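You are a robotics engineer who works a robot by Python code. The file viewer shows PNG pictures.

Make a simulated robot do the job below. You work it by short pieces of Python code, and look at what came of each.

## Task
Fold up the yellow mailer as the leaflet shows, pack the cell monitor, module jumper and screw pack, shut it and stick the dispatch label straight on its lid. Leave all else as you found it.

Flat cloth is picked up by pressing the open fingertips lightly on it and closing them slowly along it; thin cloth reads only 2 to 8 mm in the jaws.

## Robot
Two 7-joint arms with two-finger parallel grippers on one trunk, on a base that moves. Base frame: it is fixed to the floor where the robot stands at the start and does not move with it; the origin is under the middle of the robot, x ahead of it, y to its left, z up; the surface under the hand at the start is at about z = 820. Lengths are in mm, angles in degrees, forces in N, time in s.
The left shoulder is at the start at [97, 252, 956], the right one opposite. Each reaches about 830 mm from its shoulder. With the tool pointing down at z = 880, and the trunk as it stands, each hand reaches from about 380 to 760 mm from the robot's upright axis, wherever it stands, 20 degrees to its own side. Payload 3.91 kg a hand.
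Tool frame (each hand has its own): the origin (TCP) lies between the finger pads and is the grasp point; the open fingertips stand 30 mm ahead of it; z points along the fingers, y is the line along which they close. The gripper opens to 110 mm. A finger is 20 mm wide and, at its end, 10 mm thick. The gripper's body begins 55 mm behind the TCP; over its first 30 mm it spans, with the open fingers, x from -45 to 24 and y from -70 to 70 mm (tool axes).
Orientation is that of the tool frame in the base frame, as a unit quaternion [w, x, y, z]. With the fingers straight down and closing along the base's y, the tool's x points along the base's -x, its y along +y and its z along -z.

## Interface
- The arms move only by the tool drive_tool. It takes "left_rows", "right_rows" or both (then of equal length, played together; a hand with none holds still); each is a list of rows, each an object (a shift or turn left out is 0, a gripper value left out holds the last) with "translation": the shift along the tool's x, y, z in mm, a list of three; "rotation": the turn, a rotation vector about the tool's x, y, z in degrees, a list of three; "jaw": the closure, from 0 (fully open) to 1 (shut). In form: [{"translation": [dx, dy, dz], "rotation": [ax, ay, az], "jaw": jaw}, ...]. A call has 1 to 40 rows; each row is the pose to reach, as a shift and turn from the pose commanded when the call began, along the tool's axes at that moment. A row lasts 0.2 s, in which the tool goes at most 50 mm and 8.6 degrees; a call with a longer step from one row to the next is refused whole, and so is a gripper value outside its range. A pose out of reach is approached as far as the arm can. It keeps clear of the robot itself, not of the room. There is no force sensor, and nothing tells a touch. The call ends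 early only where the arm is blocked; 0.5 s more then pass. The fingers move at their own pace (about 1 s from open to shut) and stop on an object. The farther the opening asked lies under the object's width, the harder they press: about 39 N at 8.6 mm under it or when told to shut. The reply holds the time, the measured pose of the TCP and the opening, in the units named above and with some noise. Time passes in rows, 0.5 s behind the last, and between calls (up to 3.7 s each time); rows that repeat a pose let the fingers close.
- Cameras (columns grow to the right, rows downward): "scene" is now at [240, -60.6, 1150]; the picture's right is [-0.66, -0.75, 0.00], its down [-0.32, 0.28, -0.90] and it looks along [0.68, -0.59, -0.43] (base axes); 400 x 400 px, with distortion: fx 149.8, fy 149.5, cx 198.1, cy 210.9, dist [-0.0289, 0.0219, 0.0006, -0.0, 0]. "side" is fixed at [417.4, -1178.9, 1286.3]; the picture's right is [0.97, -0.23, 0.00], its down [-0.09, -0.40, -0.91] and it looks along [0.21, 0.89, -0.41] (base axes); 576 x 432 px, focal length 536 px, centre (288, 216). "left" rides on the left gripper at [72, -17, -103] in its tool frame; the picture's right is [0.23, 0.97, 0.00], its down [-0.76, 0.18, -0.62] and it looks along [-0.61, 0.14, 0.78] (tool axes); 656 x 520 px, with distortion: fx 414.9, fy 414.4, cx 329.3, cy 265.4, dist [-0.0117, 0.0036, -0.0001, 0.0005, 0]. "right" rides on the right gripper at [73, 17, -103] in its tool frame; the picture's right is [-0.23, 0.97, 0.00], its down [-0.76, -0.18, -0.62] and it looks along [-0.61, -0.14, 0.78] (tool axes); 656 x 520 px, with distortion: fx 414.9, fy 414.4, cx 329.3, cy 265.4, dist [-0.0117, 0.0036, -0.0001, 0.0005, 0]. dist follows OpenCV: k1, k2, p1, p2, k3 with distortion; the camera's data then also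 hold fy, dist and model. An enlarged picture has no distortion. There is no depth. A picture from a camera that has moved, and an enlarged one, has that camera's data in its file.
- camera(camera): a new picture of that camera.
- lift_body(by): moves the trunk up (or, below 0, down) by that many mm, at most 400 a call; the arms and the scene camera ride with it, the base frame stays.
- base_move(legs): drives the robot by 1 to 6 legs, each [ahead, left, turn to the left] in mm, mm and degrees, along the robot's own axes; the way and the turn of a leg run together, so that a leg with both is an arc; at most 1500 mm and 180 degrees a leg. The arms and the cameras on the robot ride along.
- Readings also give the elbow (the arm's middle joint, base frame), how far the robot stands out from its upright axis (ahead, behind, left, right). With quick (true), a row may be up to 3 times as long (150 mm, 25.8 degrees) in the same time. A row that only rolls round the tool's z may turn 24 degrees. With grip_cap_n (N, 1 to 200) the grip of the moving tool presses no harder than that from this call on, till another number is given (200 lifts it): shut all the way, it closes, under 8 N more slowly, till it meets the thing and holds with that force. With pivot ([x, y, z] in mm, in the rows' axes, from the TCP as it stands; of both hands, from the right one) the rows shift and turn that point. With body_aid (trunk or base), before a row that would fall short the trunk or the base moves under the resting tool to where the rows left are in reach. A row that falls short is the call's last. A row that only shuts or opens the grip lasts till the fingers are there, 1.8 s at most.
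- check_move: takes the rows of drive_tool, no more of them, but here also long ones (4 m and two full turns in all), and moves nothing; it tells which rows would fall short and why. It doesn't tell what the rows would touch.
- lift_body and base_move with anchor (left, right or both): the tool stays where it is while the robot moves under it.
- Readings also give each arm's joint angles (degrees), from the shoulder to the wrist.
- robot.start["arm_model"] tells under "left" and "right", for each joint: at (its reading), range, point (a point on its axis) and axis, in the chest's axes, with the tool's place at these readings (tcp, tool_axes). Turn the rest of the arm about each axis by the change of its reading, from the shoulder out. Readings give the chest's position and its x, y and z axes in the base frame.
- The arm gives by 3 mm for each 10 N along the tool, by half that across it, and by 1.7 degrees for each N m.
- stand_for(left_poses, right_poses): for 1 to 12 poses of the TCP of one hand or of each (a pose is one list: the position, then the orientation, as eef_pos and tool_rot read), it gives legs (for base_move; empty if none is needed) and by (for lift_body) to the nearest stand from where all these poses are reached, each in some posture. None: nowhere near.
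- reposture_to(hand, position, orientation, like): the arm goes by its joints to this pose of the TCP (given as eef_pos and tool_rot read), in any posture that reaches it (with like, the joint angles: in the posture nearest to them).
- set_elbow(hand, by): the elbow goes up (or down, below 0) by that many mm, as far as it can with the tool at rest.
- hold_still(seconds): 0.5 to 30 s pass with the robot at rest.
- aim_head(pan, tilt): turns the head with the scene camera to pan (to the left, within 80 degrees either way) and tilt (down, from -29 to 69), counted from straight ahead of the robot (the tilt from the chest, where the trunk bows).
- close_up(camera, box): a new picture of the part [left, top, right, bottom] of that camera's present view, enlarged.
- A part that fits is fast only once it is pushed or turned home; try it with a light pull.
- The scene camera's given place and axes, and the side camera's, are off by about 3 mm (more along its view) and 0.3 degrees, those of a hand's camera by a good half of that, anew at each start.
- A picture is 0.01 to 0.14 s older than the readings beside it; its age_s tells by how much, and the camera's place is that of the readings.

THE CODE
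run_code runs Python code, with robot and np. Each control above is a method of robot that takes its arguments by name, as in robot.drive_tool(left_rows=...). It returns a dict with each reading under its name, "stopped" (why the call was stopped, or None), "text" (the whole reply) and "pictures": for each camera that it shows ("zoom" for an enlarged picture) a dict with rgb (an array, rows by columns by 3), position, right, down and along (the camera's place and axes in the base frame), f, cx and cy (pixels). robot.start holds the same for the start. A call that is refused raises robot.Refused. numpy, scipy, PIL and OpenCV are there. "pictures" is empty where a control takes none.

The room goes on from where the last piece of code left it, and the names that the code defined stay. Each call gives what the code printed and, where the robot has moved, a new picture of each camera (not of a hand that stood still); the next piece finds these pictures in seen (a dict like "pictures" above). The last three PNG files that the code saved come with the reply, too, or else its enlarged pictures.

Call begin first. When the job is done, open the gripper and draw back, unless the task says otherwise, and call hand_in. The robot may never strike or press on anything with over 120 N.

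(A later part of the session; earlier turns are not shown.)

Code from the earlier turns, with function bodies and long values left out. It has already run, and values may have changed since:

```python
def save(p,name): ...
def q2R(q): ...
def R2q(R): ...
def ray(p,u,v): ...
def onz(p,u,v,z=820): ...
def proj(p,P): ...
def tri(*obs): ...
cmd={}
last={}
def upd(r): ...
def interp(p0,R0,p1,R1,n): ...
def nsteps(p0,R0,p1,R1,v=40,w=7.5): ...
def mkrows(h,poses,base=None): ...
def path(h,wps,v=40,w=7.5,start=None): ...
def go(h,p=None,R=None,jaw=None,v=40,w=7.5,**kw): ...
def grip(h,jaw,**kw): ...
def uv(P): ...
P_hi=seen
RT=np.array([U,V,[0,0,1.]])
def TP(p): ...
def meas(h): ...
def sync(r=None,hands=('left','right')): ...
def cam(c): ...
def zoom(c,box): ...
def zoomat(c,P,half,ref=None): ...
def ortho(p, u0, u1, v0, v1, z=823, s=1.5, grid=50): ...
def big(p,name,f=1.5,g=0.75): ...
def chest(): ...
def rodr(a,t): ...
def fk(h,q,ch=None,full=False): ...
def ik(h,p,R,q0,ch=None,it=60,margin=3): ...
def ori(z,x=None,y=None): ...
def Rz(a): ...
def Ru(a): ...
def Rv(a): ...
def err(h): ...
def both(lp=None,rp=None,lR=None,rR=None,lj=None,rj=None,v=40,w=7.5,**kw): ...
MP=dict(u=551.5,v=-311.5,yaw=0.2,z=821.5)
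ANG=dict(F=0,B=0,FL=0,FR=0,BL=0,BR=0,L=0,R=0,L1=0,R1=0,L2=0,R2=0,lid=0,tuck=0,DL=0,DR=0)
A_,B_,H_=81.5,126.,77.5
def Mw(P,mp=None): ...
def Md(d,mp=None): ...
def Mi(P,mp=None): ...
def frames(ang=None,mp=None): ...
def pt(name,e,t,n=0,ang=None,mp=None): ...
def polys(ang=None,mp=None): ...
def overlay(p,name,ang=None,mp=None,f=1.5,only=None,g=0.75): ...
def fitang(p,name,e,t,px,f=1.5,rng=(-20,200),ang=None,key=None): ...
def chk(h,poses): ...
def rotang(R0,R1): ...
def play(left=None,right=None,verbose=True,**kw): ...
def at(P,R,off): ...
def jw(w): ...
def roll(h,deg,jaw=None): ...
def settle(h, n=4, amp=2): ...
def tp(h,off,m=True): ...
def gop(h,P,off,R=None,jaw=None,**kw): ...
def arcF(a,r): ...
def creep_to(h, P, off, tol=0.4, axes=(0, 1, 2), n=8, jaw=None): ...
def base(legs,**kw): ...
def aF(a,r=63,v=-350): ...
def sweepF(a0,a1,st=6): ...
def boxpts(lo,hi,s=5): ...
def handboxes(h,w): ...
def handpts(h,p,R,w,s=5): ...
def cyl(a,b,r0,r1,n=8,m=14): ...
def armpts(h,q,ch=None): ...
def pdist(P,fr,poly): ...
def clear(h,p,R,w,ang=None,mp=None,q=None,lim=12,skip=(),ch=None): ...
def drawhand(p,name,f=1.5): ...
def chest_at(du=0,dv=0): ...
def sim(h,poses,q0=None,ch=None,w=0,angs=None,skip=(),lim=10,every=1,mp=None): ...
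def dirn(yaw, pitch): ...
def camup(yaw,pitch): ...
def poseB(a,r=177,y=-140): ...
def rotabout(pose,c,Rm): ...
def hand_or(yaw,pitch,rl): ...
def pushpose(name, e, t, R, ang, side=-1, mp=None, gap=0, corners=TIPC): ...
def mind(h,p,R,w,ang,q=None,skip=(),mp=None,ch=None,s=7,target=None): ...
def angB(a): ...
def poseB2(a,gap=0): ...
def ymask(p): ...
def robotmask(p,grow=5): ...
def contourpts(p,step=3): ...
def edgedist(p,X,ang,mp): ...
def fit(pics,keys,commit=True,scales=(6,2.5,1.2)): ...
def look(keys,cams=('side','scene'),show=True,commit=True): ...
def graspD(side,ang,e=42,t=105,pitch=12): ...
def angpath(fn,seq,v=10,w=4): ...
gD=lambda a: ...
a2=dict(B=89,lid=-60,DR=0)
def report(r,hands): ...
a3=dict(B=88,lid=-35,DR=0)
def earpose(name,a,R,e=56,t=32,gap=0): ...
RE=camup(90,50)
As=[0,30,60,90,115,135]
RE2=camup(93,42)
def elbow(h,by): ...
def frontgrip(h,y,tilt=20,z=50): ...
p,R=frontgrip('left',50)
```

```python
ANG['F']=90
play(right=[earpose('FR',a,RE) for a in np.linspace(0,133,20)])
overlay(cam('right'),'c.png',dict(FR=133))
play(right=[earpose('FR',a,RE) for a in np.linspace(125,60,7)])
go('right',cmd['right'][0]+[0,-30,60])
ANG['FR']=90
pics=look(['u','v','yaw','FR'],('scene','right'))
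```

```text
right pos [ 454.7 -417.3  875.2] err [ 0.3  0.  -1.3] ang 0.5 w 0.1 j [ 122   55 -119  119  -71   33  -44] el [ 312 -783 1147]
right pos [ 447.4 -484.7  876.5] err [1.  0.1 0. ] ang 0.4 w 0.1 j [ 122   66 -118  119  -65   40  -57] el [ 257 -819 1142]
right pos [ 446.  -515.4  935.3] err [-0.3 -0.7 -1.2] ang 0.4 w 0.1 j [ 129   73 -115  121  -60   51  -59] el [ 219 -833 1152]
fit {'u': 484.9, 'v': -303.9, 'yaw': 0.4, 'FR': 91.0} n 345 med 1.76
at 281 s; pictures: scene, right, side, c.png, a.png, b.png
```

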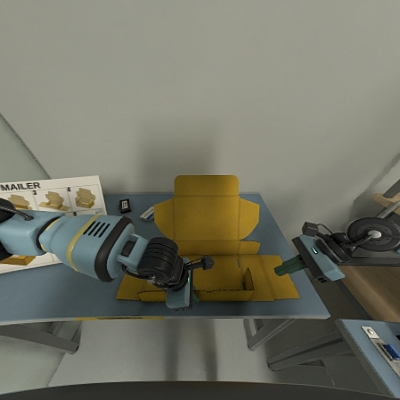

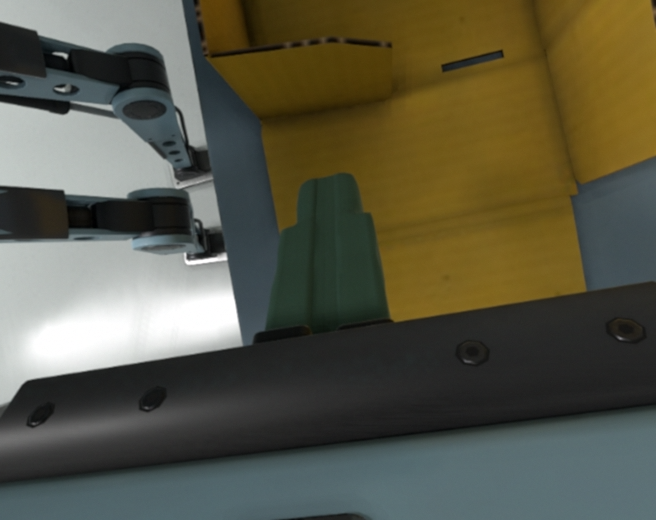

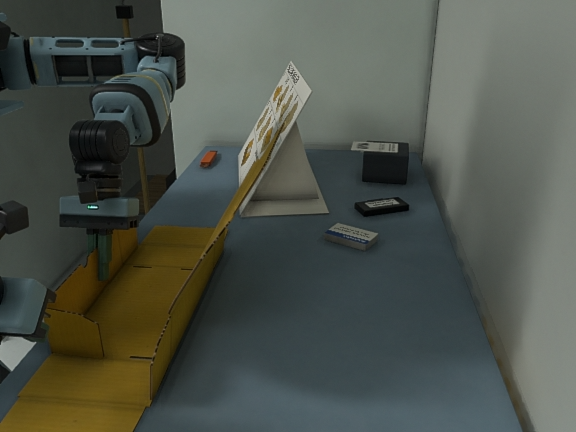

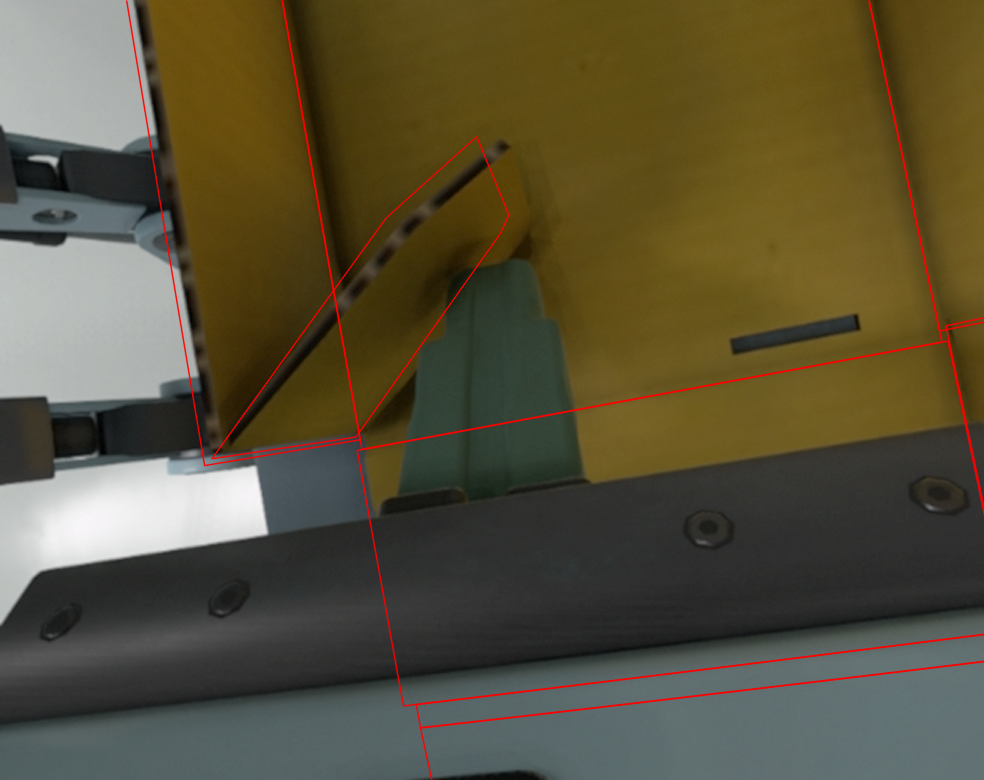

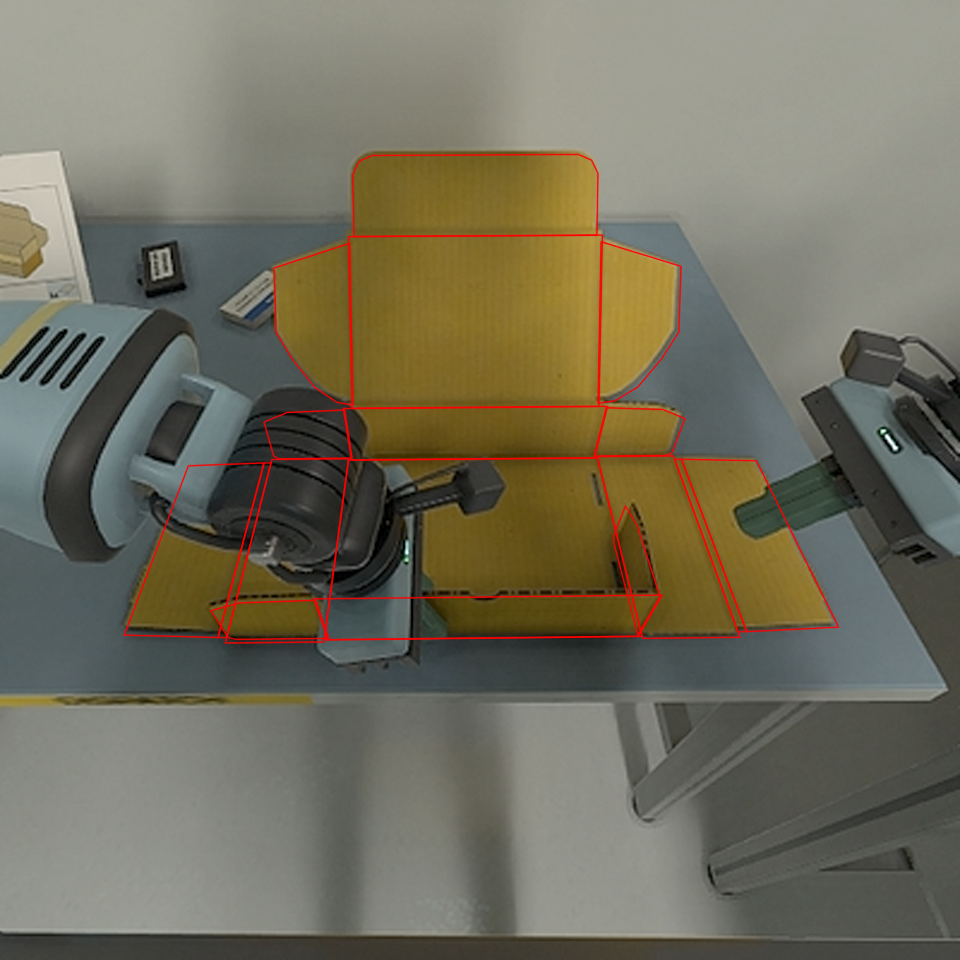

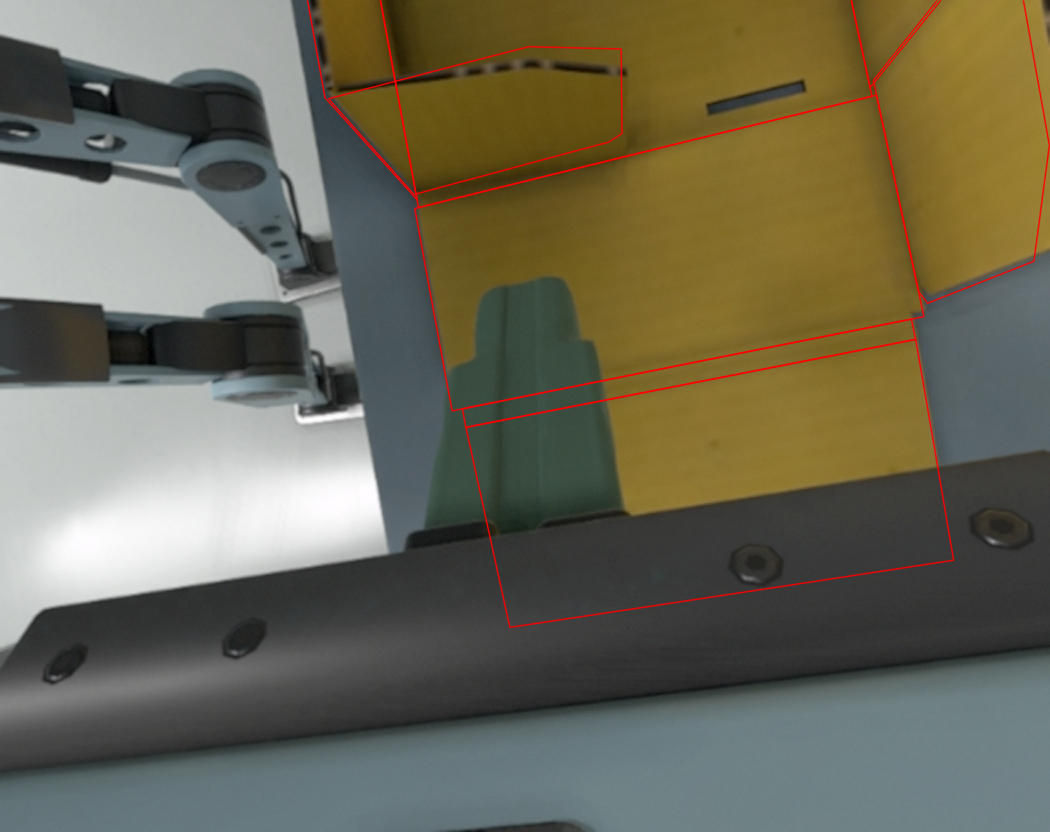

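```python
def fit(pics,keys,commit=True,scales=(8,5,3,2,1.5,1.2,1.2,1.2),prior=0.05):
    Xs=[contourpts(p,4) for p in pics]
    x0=np.array([MP[k] if k in MP else ANG[k] for k in keys],float)
    def un(x): return {**ANG,**{k:v for k,v in zip(keys,x) if k in ANG}},{**MP,**{k:v for k,v in zip(keys,x) if k in MP}}
    Xs=[X[edgedist(p,X,ANG,MP)<25] if len(X) else X for p,X in zip(pics,Xs)]
    def res(x):
        a,m=un(x); return np.concatenate([edgedist(p,X,a,m) for p,X in zip(pics,Xs) if len(X)])
    x=x0.copy()
    for sc in scales:
        r=res(x); J=np.stack([(res(x+0.01*np.eye(len(x))[i])-r)/0.01 for i in range(len(x))],1); w=1/(1+(r/sc)**2)
        x=x-np.linalg.solve(J.T@(J*w[:,None])+prior*np.eye(len(x)),J.T@(w*r)+prior*(x-x0))
    r=res(x); print('fit',{k:round(float(v),1) for k,v in zip(keys,x)},'n',len(r),'med %.2f'%np.median(r))
    if commit:
        a,m=un(x); ANG.update(a); MP.update(m)
    return dict(zip(keys,x))
fit(pics,['u','v','yaw','B','lid'])
go('right',*earpose('FR',70,RE),v=20,verbose=False)
play(right=[earpose('FR',a,RE) for a in list(np.linspace(80,130,7))+[134,138]])
play(right=[earpose('FR',a,RE) for a in np.linspace(125,60,7)])
def poseBR(a,gap=0): return earpose('BR',a,camup(np.interp(a,[0,60,135],[95,88,66]),np.interp(a,[0,60,135],[42,42,46])),gap=gap)
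ANG['FR']=90
As=[0,30,60,90,115,138]
q=sim('right',[poseBR(a) for a in As],angs=[dict(BR=a) for a in As],lim=10)
```

```text
fit {'u': 487.3, 'v': -301.0, 'yaw': -0.0, 'B': 83.7, 'lid': -29.0} n 257 med 0.65
right pos [ 453.2 -409.7  874.5] err [-0.6  0.4 -2. ] ang 0.3 w 0.1 j [ 121   53 -119  119  -72   32  -43] el [ 316 -775 1148]
right pos [ 447.6 -484.1  874.4] err [-0.1 -2.4 -2.1] ang 0.4 w 0.1 j [ 118   66 -116  118  -66   40  -57] el [ 257 -817 1139]
0 [ 587. -501.  872.] e0 [ 109   49 -104   78  -38   58  -90] el [ 334 -758 1107] ['f+/BR 9', 'f-/BR -0']
1 [ 557. -501.  875.] e0 [ 110   55 -106   89  -41   51  -84] el [ 310 -781 1115] ['f+/BR 8', 'f-/BR 0']
2 [ 530. -484.  878.] e0 [ 112   58 -109   99  -45   43  -77] el [ 294 -794 1122] ['f+/BR 5', 'f-/BR 0']
3 [ 513. -455.  880.] e0 [ 119   58 -118  110  -56   29  -56] el [ 296 -794 1141] ['f+/BR 2', 'f-/BR 0']
4 [ 511. -428.  881.] e0 [ 128   52 -130  115  -70   16  -32] el [ 319 -774 1174] ['f+/BR -0', 'f-/BR 1']
5 [ 518. -408.  880.] e0 [ 135   43 -140  116 -102    8   10] el [ 346 -739 1209] ['f+/BR -0', 'f-/BR 4']
at 286 s; pictures: scene, right, side
```

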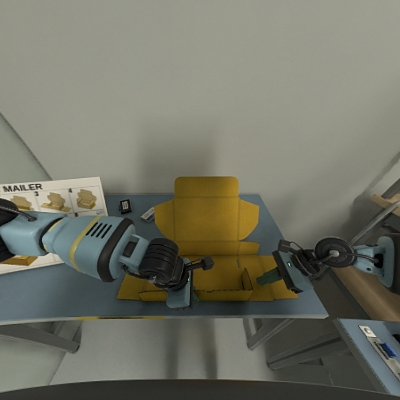

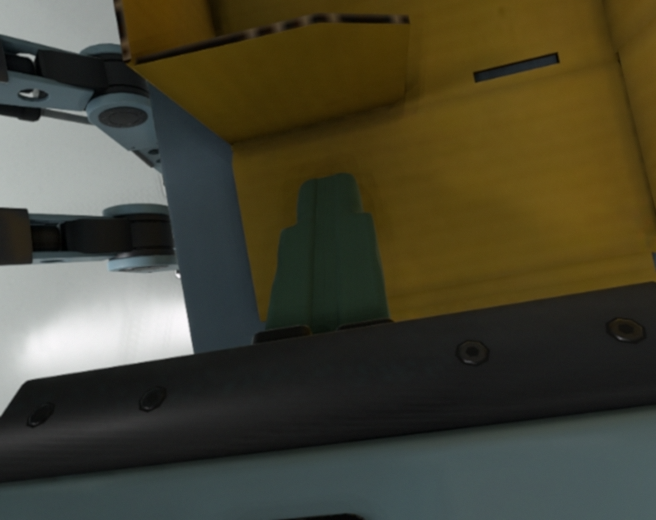

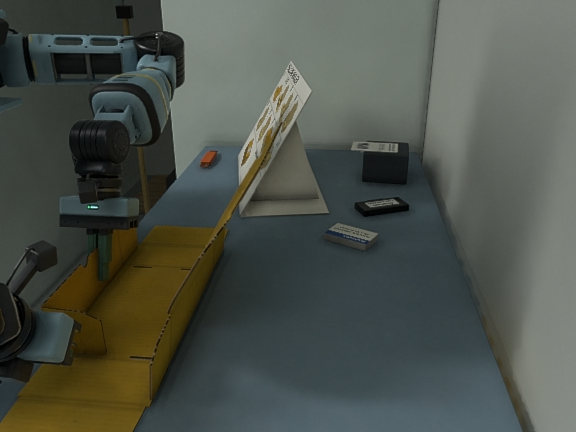

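```python
MP.update(u=486.5,v=-302.5,yaw=0.2); ANG.update(B=85,lid=-30)
def poseBR(a,gap=0): return earpose('BR',a,camup(np.interp(a,[0,60,135],[95,86,64]),np.interp(a,[0,60,135],[42,44,57])),gap=gap)
q=sim('right',[poseBR(a) for a in [90,115,138]],angs=[dict(BR=a) for a in [90,115,138]],lim=10)
p,R=poseBR(0,gap=12)
play(right=path('right',[(cmd['right'][0]+[0,-65,20],),(p+[0,-50,20],R),(p,R)],v=25))
play(right=[poseBR(a) for a in list(np.linspace(0,126,19))+[130,134]])
overlay(cam('right'),'c.png',dict(BR=134))
play(right=[poseBR(a) for a in np.linspace(125,60,7)])
go('right',cmd['right'][0]+[-20,-40,70])
ANG['BR']=90
pics=look(['u','v','yaw','B','lid'],('scene','right'))
```

```text
0 [ 511. -455.  881.] e0 [ 120   57 -117  112  -70   32  -41] el [ 299 -792 1145] ['f+/BR 2', 'f-/BR -0']
1 [ 510. -427.  882.] e0 [ 128   50 -126  116  -88   27  -11] el [ 327 -766 1176] ['f+/BR -0', 'f-/FR 9', 'f-/BR 1']
2 [ 517. -406.  883.] e0 [ 131   44 -128  116  -99   28   10] el [ 350 -739 1193] ['f+/BR -0', 'f-/BR 4']
right pos [ 597.5 -502.6  872.5] err [-0.4 -0.3  1.2] ang 0.5 w 0.1 j [ 109   47 -106   74  -36   60  -92] el [ 342 -751 1110]
right pos [ 514.9 -410.5  882.5] err [-0.5 -1.4 -0.2] ang 0.5 w 0.1 j [ 128   46 -123  117 -100   32    8] el [ 342 -747 1180]
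right pos [ 528.1 -486.1  877.1] err [-0.  -0.8 -0.8] ang 0.4 w 0.1 j [ 110   60 -106  102  -52   42  -70] el [ 289 -797 1119]
right pos [ 509.1 -525.5  947.8] err [ 1.  -0.2 -0.1] ang 0.5 w 0.1 j [ 119   69 -105  107  -50   51  -67] el [ 244 -827 1143]
fit {'u': 486.6, 'v': -302.4, 'yaw': 0.0, 'B': 79.9, 'lid': -27.9} n 349 med 0.63
at 297 s; pictures: scene, right, side, c.png, a.png, b.png
```

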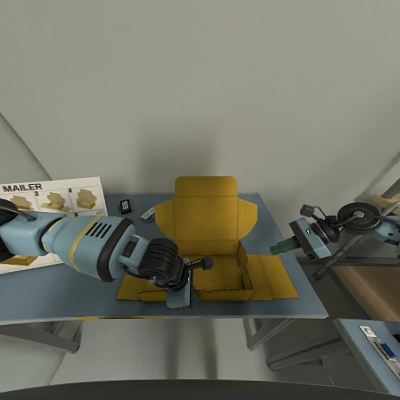

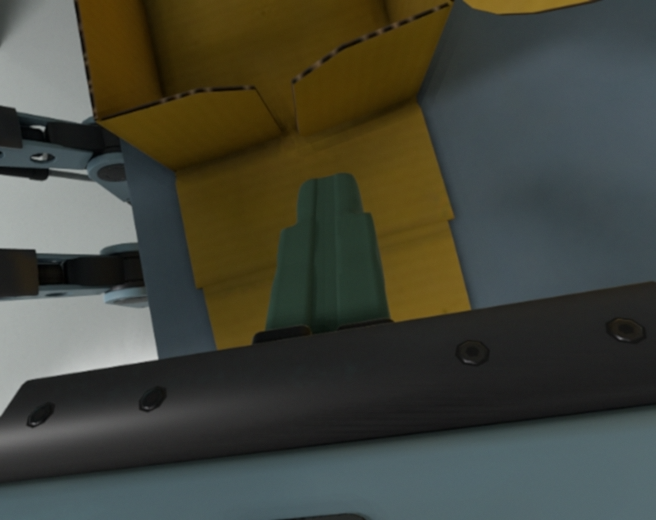

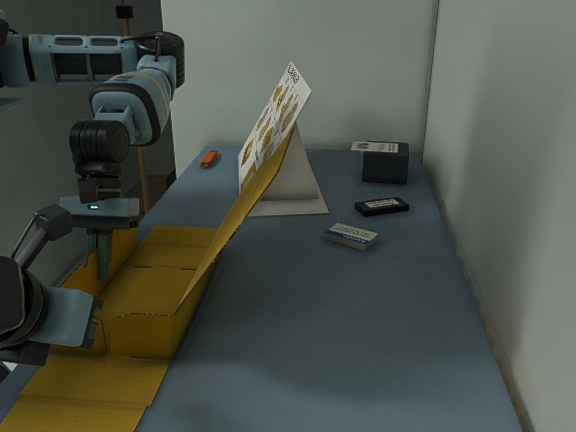

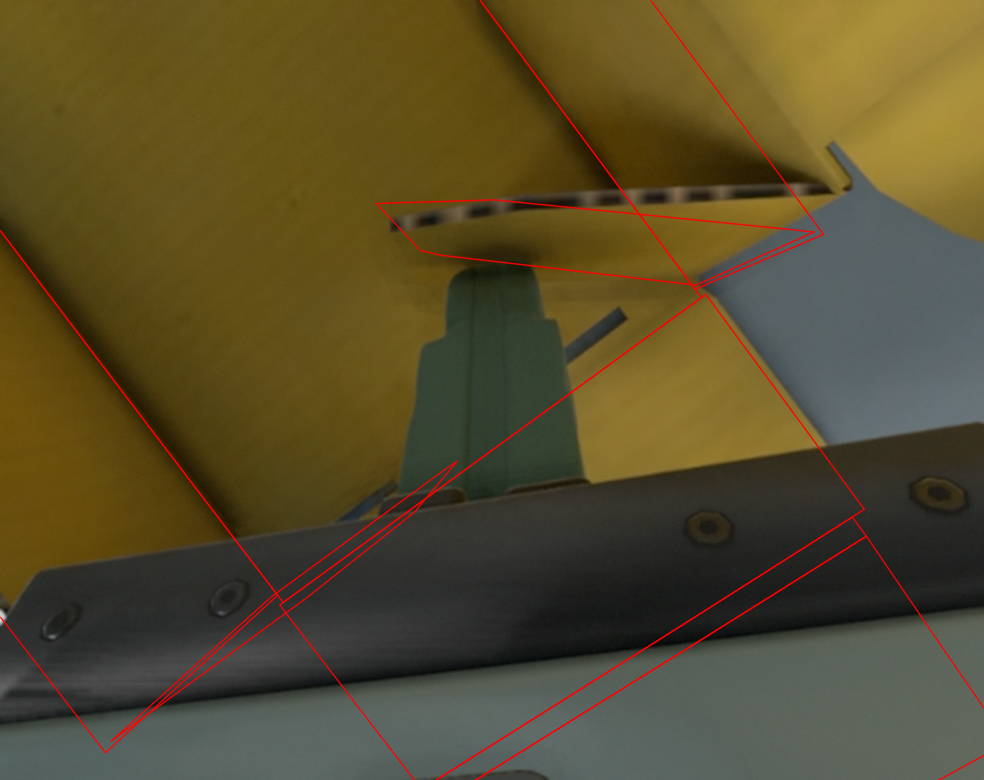

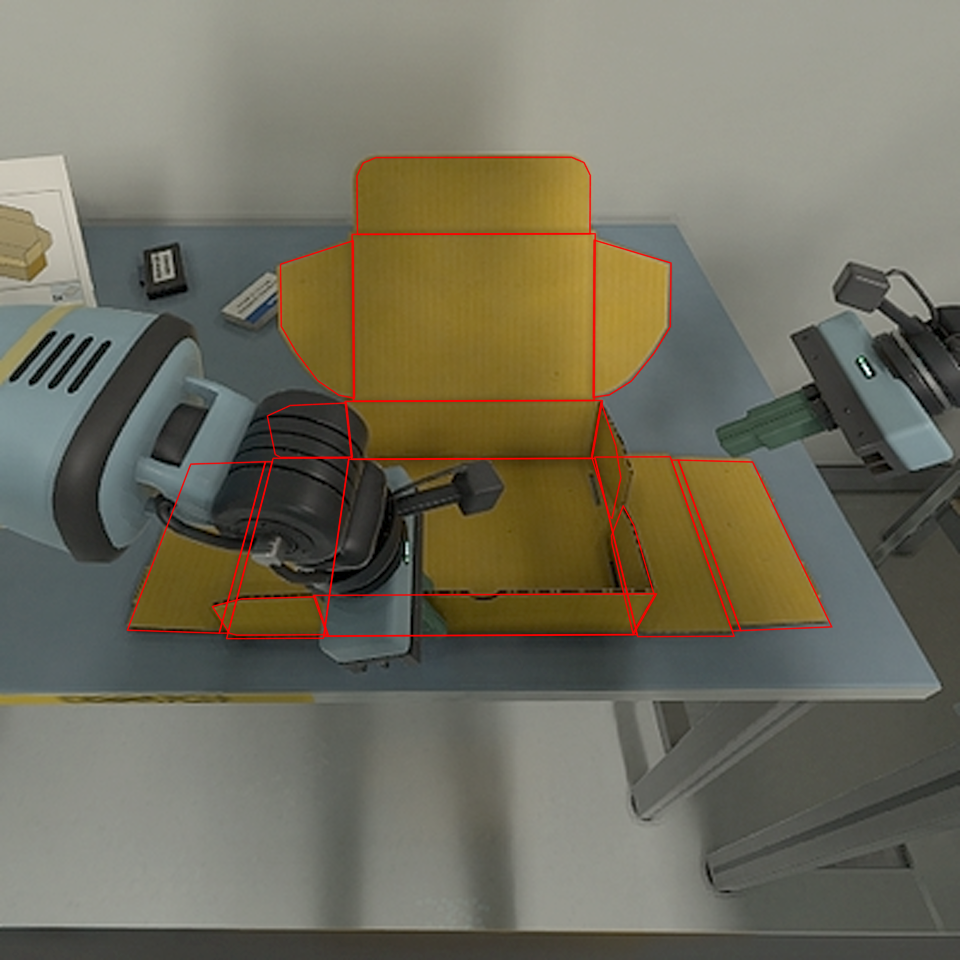

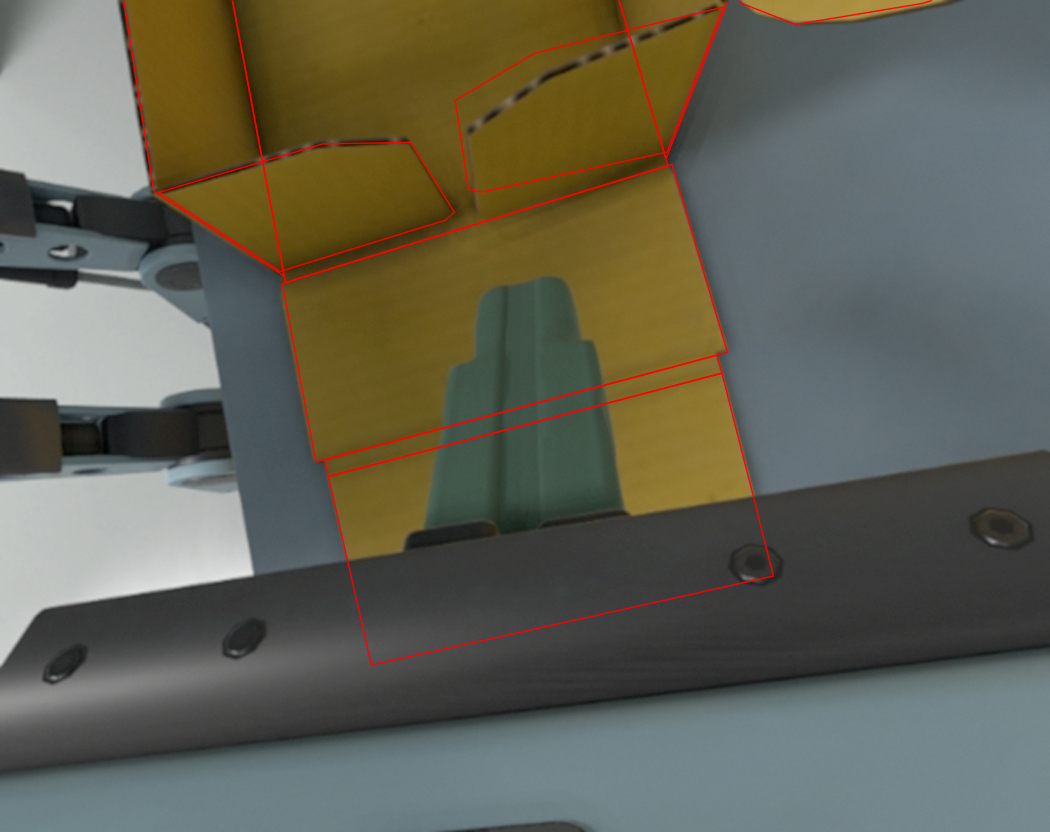

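```python
ANG['BR']=82
def poseBR(a,gap=0,t=16):
    R=camup(np.interp(a,[0,60,135],[95,86,64]),np.interp(a,[0,60,135],[42,44,57]))
    return pushpose('BR',56,t,R,dict(BR=a,B=np.interp(a,[85,135],[80,84])),gap=gap),R
go('right',*poseBR(68),v=25)
play(right=[poseBR(a) for a in list(np.linspace(76,126,9))+[130,134,137]])
overlay(cam('right'),'c.png',dict(BR=135))
play(right=[poseBR(a) for a in np.linspace(125,60,7)])
go('right',cmd['right'][0]+[-20,-40,80])
ANG['BR']=90
pics=look(['u','v','yaw','B','lid'],('scene','right'))
```

```text
right pos [ 523.2 -480.3  865.7] err [ 0.9 -2.  -1.1] ang 0.2 w 0.1 j [ 110   59 -108  104  -56   39  -64] el [ 288 -795 1122]
right pos [ 515.9 -407.6  867.4] err [ 0.3 -1.  -0.1] ang 0.5 w 0.1 j [ 124   46 -122  116 -103   31   10] el [ 347 -749 1162]
right pos [ 528.5 -485.5  866.3] err [0.1 0.1 0.9] ang 0.1 w 0.1 j [ 108   59 -106  100  -51   42  -72] el [ 290 -796 1110]
right pos [ 507.7 -526.3  943.3] err [-0.7 -0.7 -2.1] ang 0.1 w 0.1 j [ 118   69 -104  107  -50   52  -67] el [ 243 -823 1142]
fit {'u': 488.0, 'v': -301.0, 'yaw': 0.2, 'B': 82.1, 'lid': -29.0} n 231 med 0.84
at 303 s; pictures: scene, side, c.png, a.png, b.png
```

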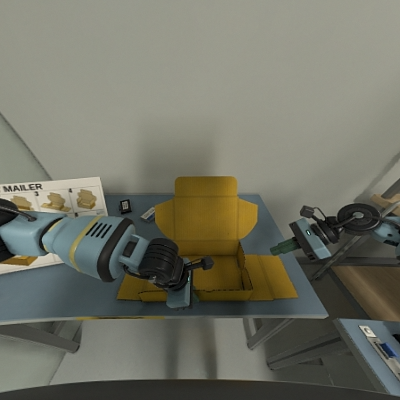

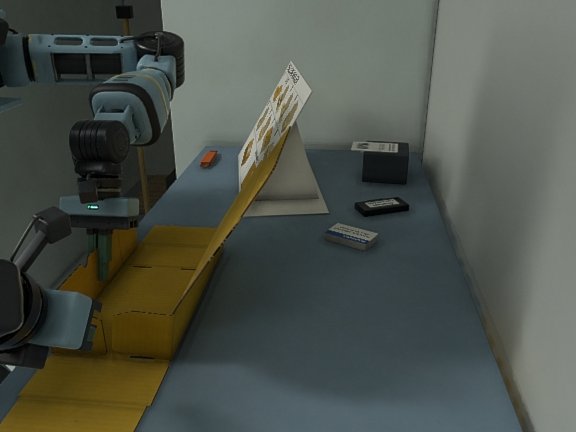

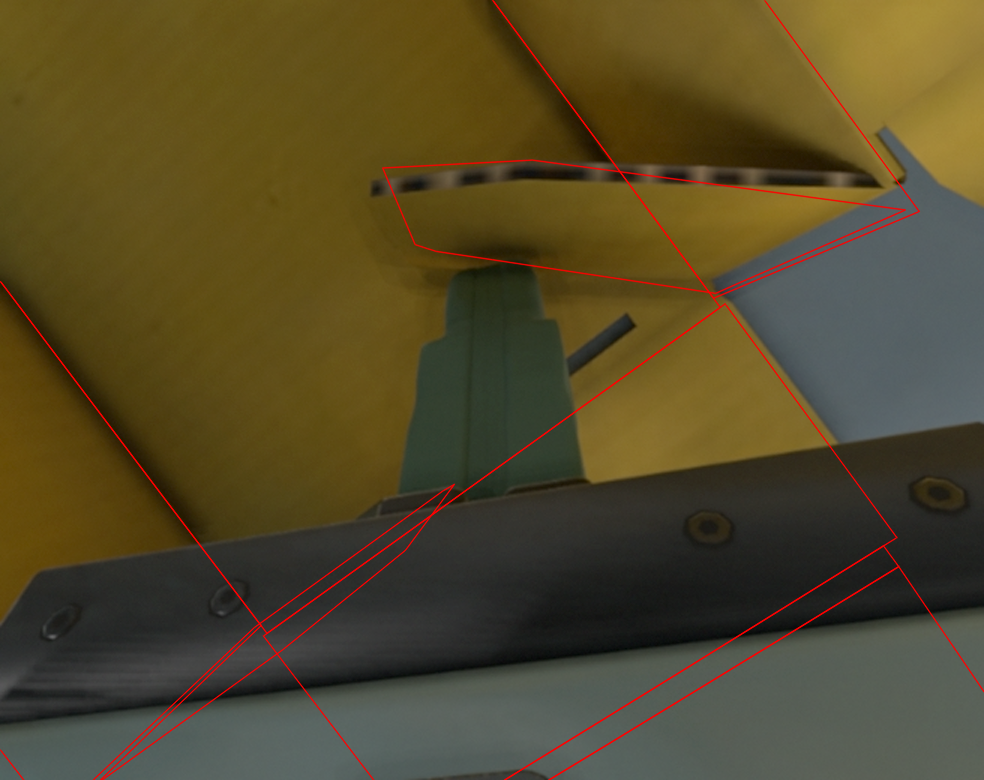

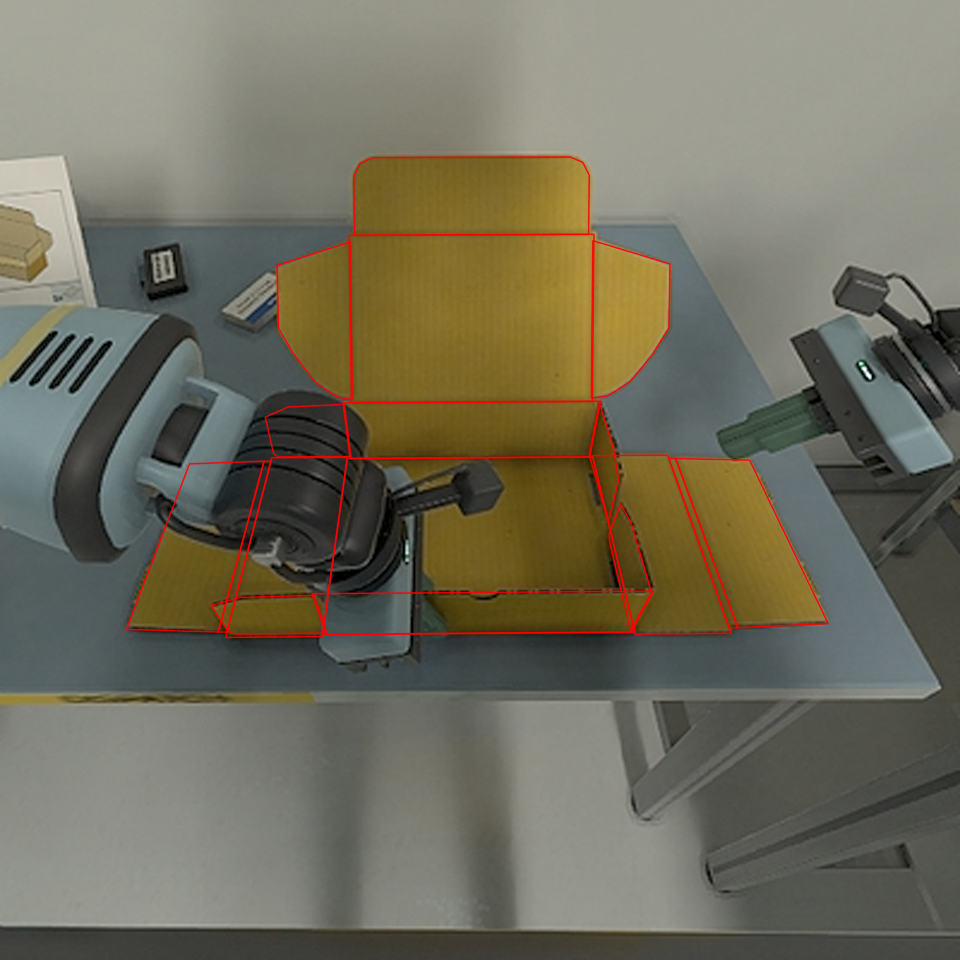

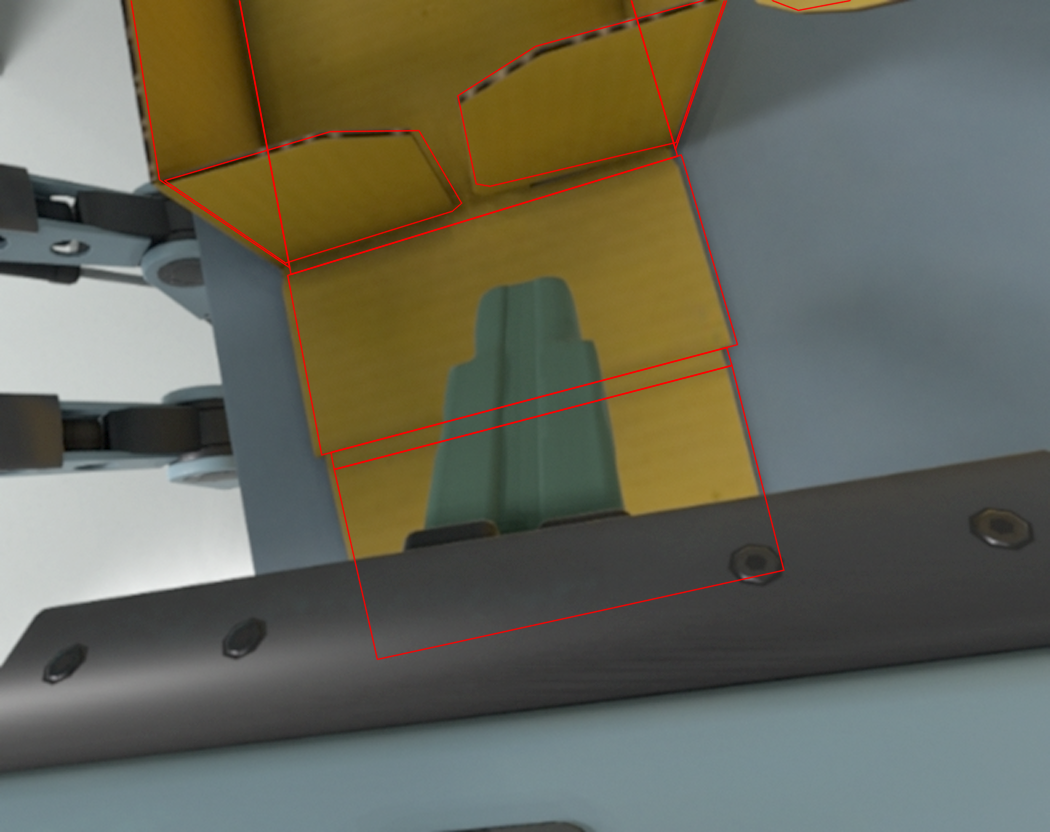

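```python
Sc=TP(seen['scene']); Sd=TP(seen['side'])
print('leaf TR',tri((Sc,100,176.5),(Sd,311.5,92)),'BR',onz(Sd,240.5,216),'BL',onz(TP(P_hi['left']),510,124),onz(TP(P_hi['left']),190,110),'back',onz(Sd,328,213))
def leafclear(h,p,R,w,q):
    G=handpts(h,p,R,w,10); G.update(armpts(h,q)); pts=fk(h,q,full=True)[2]; G['up']=cyl(pts[1],pts[3],60,55)
    return min((round(float(pdist(P,LEAF,LEAFP).min())),k) for k,P in G.items())
ANG.update(B=81,lid=-28.5); MP.update(u=487,v=-302,yaw=0.1)
grip('left',jw(40)); go('left',cmd['left'][0]-cmd['left'][1][:,2]*90,v=25)
```

```text
leaf TR (array([ 717.96,   75.72, 1084.05]), [0.8, 0.8]) BR [571.37  59.07 820.  ] BL [488.02 472.08 820.  ] [574.61  50.92 820.  ] back [756.77  95.86 820.  ]
left pos [ 403.5 -255.3  871.5] err [ 0.4 -0.9  0. ] ang 0.2 w 39.5 j [ 116   27 -108  122 -103   56    8] el [ 409  107 1134]
left pos [ 403.3 -222.6  955.9] err [ 0.5  1.  -0.2] ang 0.2 w 39.5 j [ 125   35 -101  128  -89   61    4] el [ 390  148 1183]
at 305 s; pictures: scene, left, side
```

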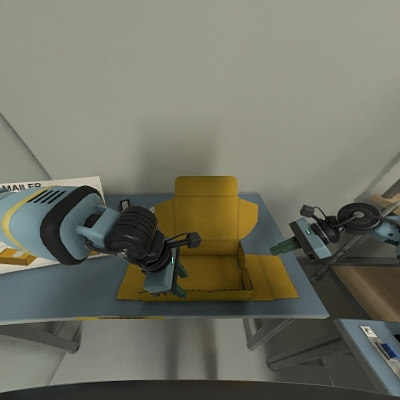

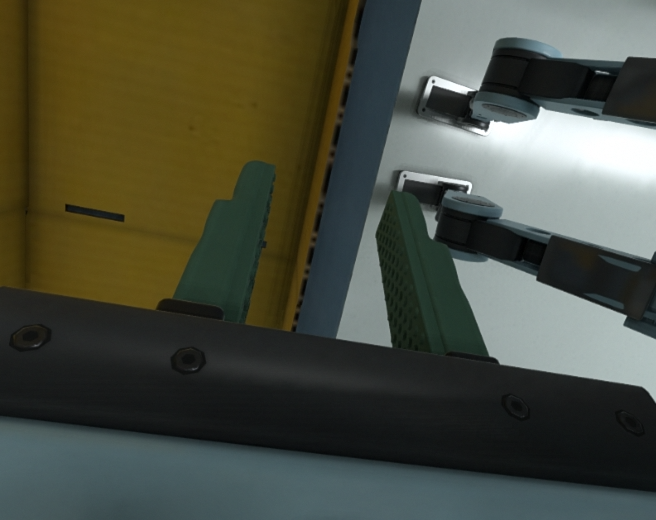

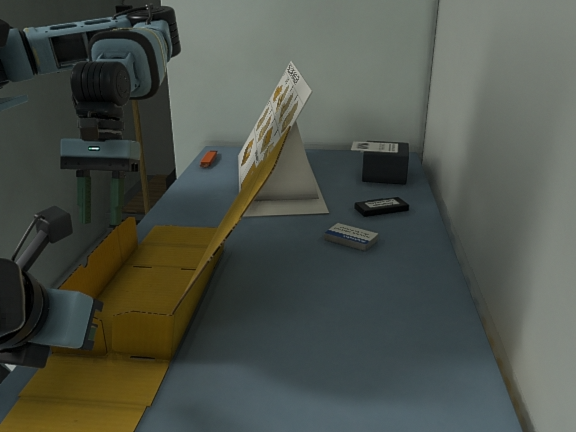

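```python
_o=np.array([572,50,820.]);_t=np.array([488,472,820.])-_o;_t/=np.linalg.norm(_t);_e=np.array([718,76,1084.])-_o;_e-=_t*(_e@_t);_L=np.linalg.norm(_e);_e/=_L
LEAF=(_o,_e,_t,np.cross(_e,_t)); LEAFP=[(0,-3),(_L,-3),(_L,432),(0,432)]
def sim(h,poses,q0=None,ch=None,w=0,angs=None,skip=(),lim=10,every=1,mp=None):
    q=np.array(q0 if q0 is not None else last[h+'_joint angles'],float)
    for i,ps in enumerate(poses):
        q,e=ik(h,ps[0],ps[1],q,ch)
        if i%every==0 or i==len(poses)-1 or e>1:
            el=fk(h,q,ch,True)[2][3]; ww=w[i] if isinstance(w,(list,tuple)) else w
            print(i,np.round(ps[0]),'e%.0f'%e,np.round(q).astype(int),'el',np.round(el).astype(int),clear(h,ps[0],ps[1],ww,angs[i] if angs else None,mp,q=q,lim=lim,skip=skip,ch=ch),leafclear(h,ps[0],ps[1],ww,q) if h=='left' and ch is None else '')
    return q
LE=camup(-90,50)
def poseFL(a,gap=0): return earpose('FL',a,LE,gap=gap)
def poseBL(a,gap=0,t=16):
    R=camup(-np.interp(a,[0,60,135],[95,86,64]),np.interp(a,[0,60,135],[46,46,57]))
    return pushpose('BL',56,t,R,dict(BL=a,B=np.interp(a,[0,85,135],[81,82,84])),gap=gap),R
As=[0,45,90,115,138]
q=sim('left',[poseFL(a) for a in As],angs=[dict(FL=a) for a in As])
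q=sim('left',[poseBL(0,12)]+[poseBL(a) for a in As],q0=q,angs=[dict(BL=a,FL=90) for a in [0]+As])
p,R=frontgrip('right',-45)
both(poseFL(0,gap=15)[0]+[0,30,90],p-R[:,2]*90,LE,R,1,jw(40))
settle('right')
go('right',p,R,v=15); grip('right',1)
go('left',*poseFL(0,gap=12),v=20)
overlay(cam('left'),'c.png')
```

```text
0 [ 394. -105.  876.] e0 [ 110   67 -109  131  -85   38  -37] el [ 255  276 1118] ['f+/FL 10', 'f-/FL -0'] (173, 'body')
1 [ 435. -111.  876.] e0 [ 110   62 -107  123  -78   39  -41] el [ 281  261 1117] ['f+/FL 7', 'f-/FL 0'] (147, 'body')
2 [ 461. -152.  876.] e0 [ 111   53 -106  118  -79   38  -37] el [ 321  230 1114] ['f+/FL 0', 'f-/FL -0'] (156, 'wrist')
3 [ 461. -173.  876.] e0 [ 111   50 -106  118  -82   37  -32] el [ 336  216 1114] ['f+/FL -0', 'f-/FL 4'] (164, 'j6')
4 [ 453. -193.  876.] e0 [ 111   47 -107  119  -86   36  -26] el [ 347  204 1115] ['f+/FL -0', 'f-/FL 7'] (174, 'fore')
0 [ 597. -103.  855.] e0 [103  43 -97  79 -51  56 -78] el [ 358  184 1083] ['f+/BL 5', 'f+/table 6', 'f-/table 6'] (-1, 'j6')
1 [ 585. -103.  857.] e0 [104  45 -97  82 -52  54 -76] el [ 352  192 1085] ['f+/BL -1', 'f+/L 7', 'f+/table 8', 'f-/BL 7', 'f-/table 8'] (5, 'j6')
2 [ 541. -109.  863.] e0 [ 106   52 -102   99  -59   43  -62] el [ 325  224 1100] ['f+/BL -0', 'f-/BL 7'] (57, 'j6')
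3 [ 511. -150.  868.] e0 [ 118   49 -116  113  -83   29  -22] el [ 342  212 1140] ['f+/BL 0', 'f-/BL 2'] (130, 'body')
4 [ 510. -178.  868.] e0 [ 124   41 -122  115 -102   27    8] el [ 367  181 1163] ['f+/FL 9', 'f+/BL 1', 'f-/BL 0'] (160, 'body')
5 [ 516. -198.  867.] e0 [ 123   36 -120  114 -110   32   23] el [ 383  157 1165] ['f+/FL 9', 'f+/BL 5', 'f-/BL 1', 'body/FL 4'] (176, 'fore')
left pos [378.7 -75.6 967.3] err [ 0.  -0.7  0.8] ang 0.4 w 0.1 j [117  77 -99 137 -72  51 -39] el [ 204  298 1145]
right pos [ 406.8 -377.1  952.1] err [ 1.1  0.8 -4. ] ang 0.5 w 39.9 j [ 133   43 -112  131  -86   55   -6] el [ 348 -734 1214]
right bias [ 0.97  0.61 -2.32] [-0.3  -0.18  0.03]
right pos [ 406.2 -348.9  874.1] err [ 0.6 -1.7  2.6] ang 0.2 w 39.9 j [ 123   36 -117  127  -99   48    1] el [ 380 -696 1170]
right pos [ 405.9 -348.8  874.2] err [ 0.4 -1.7  2.7] ang 0.2 w 2.6 j [ 123   36 -117  127  -99   48    1] el [ 380 -696 1170]
left pos [ 382.4 -104.6  877. ] err [0.8 0.3 0.5] ang 0.4 w 0.1 j [ 107   68 -107  133  -88   39  -35] el [ 247  279 1115]
at 313 s; pictures: scene, right, left, side, c.png
```

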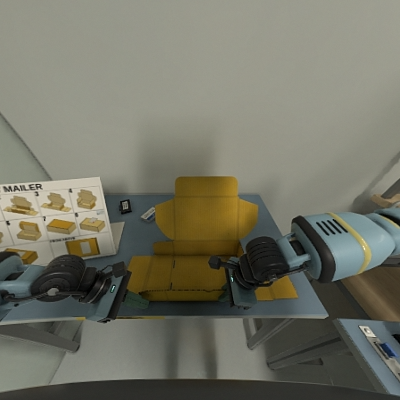

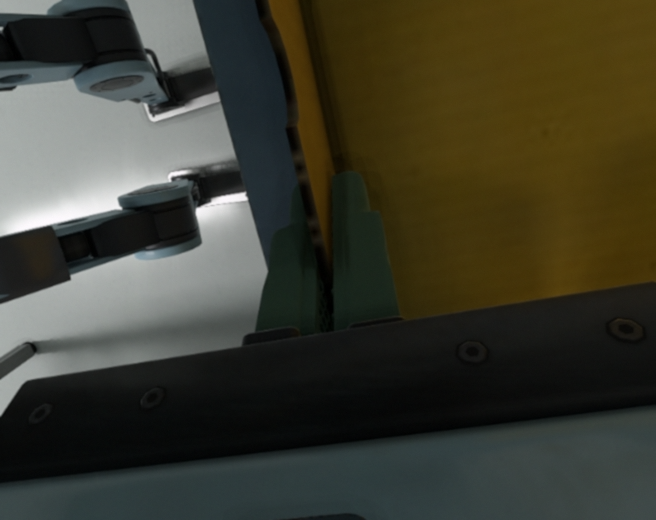

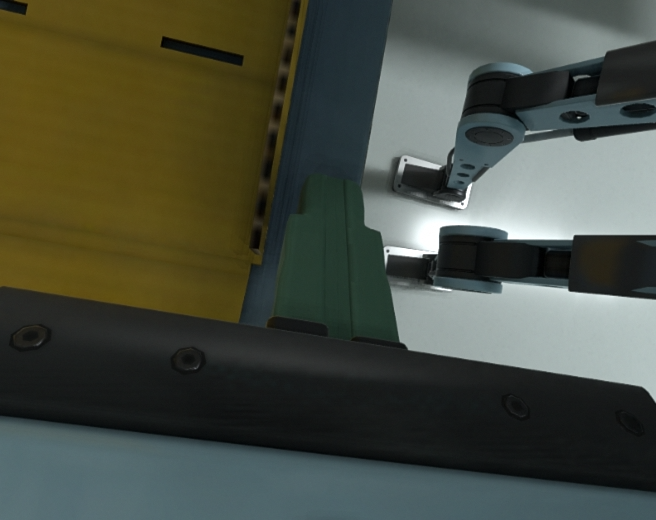

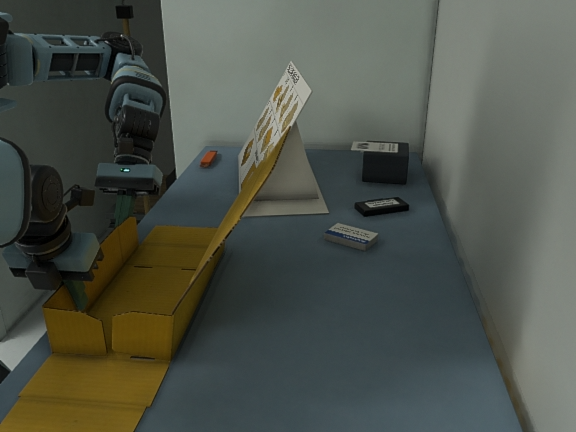

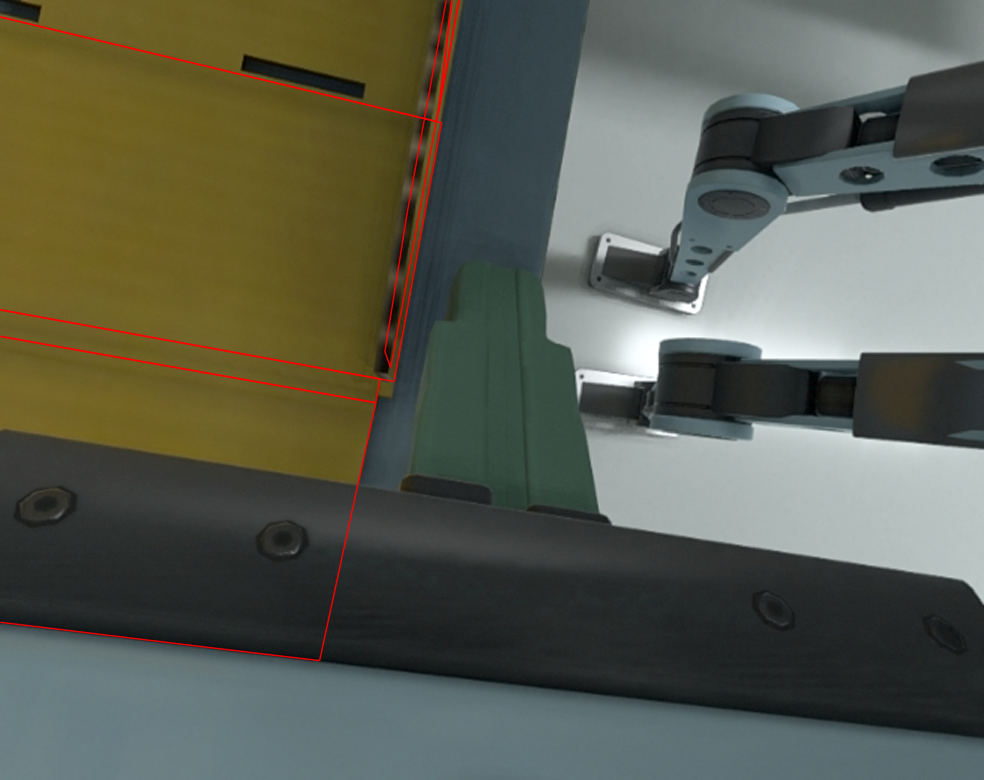

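```python
play(left=[poseFL(a) for a in list(np.linspace(0,126,19))+[130,134,137]])
play(left=[poseFL(a) for a in np.linspace(125,60,7)])
go('left',cmd['left'][0]+[0,30,60])
ANG['FL']=90
overlay(cam('left'),'c.png')
def poseBL(a,gap=0,t=18):
    R=camup(-np.interp(a,[0,60,135],[86,82,66]),np.interp(a,[0,60,135],[62,58,59]))
    return pushpose('BL',np.interp(a,[0,60],[60,56]),t,R,dict(BL=a,B=np.interp(a,[0,85,135],[81,82,84])),gap=gap),R
p,R=poseBL(0,12)
q=sim('left',[(p+[-40,25,80],R),(p+[0,15,70],R),(p,R)]+[poseBL(a) for a in As],angs=[dict(BL=a,FL=90) for a in [0,0,0]+As])
```

```text
left pos [ 455.1 -191.7  878.2] err [1.3 0.5 1.7] ang 0.5 w 0.1 j [ 110   47 -106  119  -87   37  -26] el [ 348  205 1110]
left pos [ 446.2 -122.3  877.8] err [-1.  -0.9  1.3] ang 0.3 w 0.1 j [ 108   60 -104  121  -79   41  -40] el [ 291  253 1110]
left pos [445.5 -92.5 935.9] err [-1.7 -1.1 -0.6] ang 0.5 w 0.1 j [ 115   66 -101  124  -71   48  -43] el [ 266  271 1136]
0 [553. -81. 942.] e0 [ 119   52 -100  102  -71   60  -42] el [ 329  223 1152] [] (96, 'body')
1 [593. -91. 932.] e0 [ 118   46 -100   92  -69   61  -47] el [ 355  196 1145] [] (81, 'wrist')
2 [ 593. -106.  862.] e0 [ 111   42 -102   89  -72   54  -48] el [ 365  181 1114] ['f+/BL -1', 'cam/DL 8'] (65, 'j6')
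3 [ 581. -106.  864.] e0 [ 111   44 -103   92  -73   53  -46] el [ 360  188 1116] ['f+/BL -1', 'f+/L 10', 'f-/BL 2'] (72, 'j6')
4 [ 540. -114.  869.] e0 [ 112   49 -104  104  -78   47  -36] el [ 339  212 1120] ['f+/BL -0', 'f-/BL 8'] (99, 'body')
5 [ 511. -153.  872.] e0 [ 115   47 -109  113  -92   41  -11] el [ 348  203 1130] ['f+/BL 0', 'f-/BL 2'] (144, 'body')
6 [ 510. -179.  872.] e0 [ 116   43 -109  114 -101   41    4] el [ 364  184 1132] ['f+/FL 9', 'f+/BL 1', 'f-/BL 0'] (167, 'fore')
7 [ 517. -199.  870.] e0 [ 115   39 -109  113 -106   42   14] el [ 377  166 1130] ['f+/BL 5', 'f-/BL 1', 'body/FL 9'] (171, 'fore')
at 320 s; pictures: scene, left, side, c.png
```

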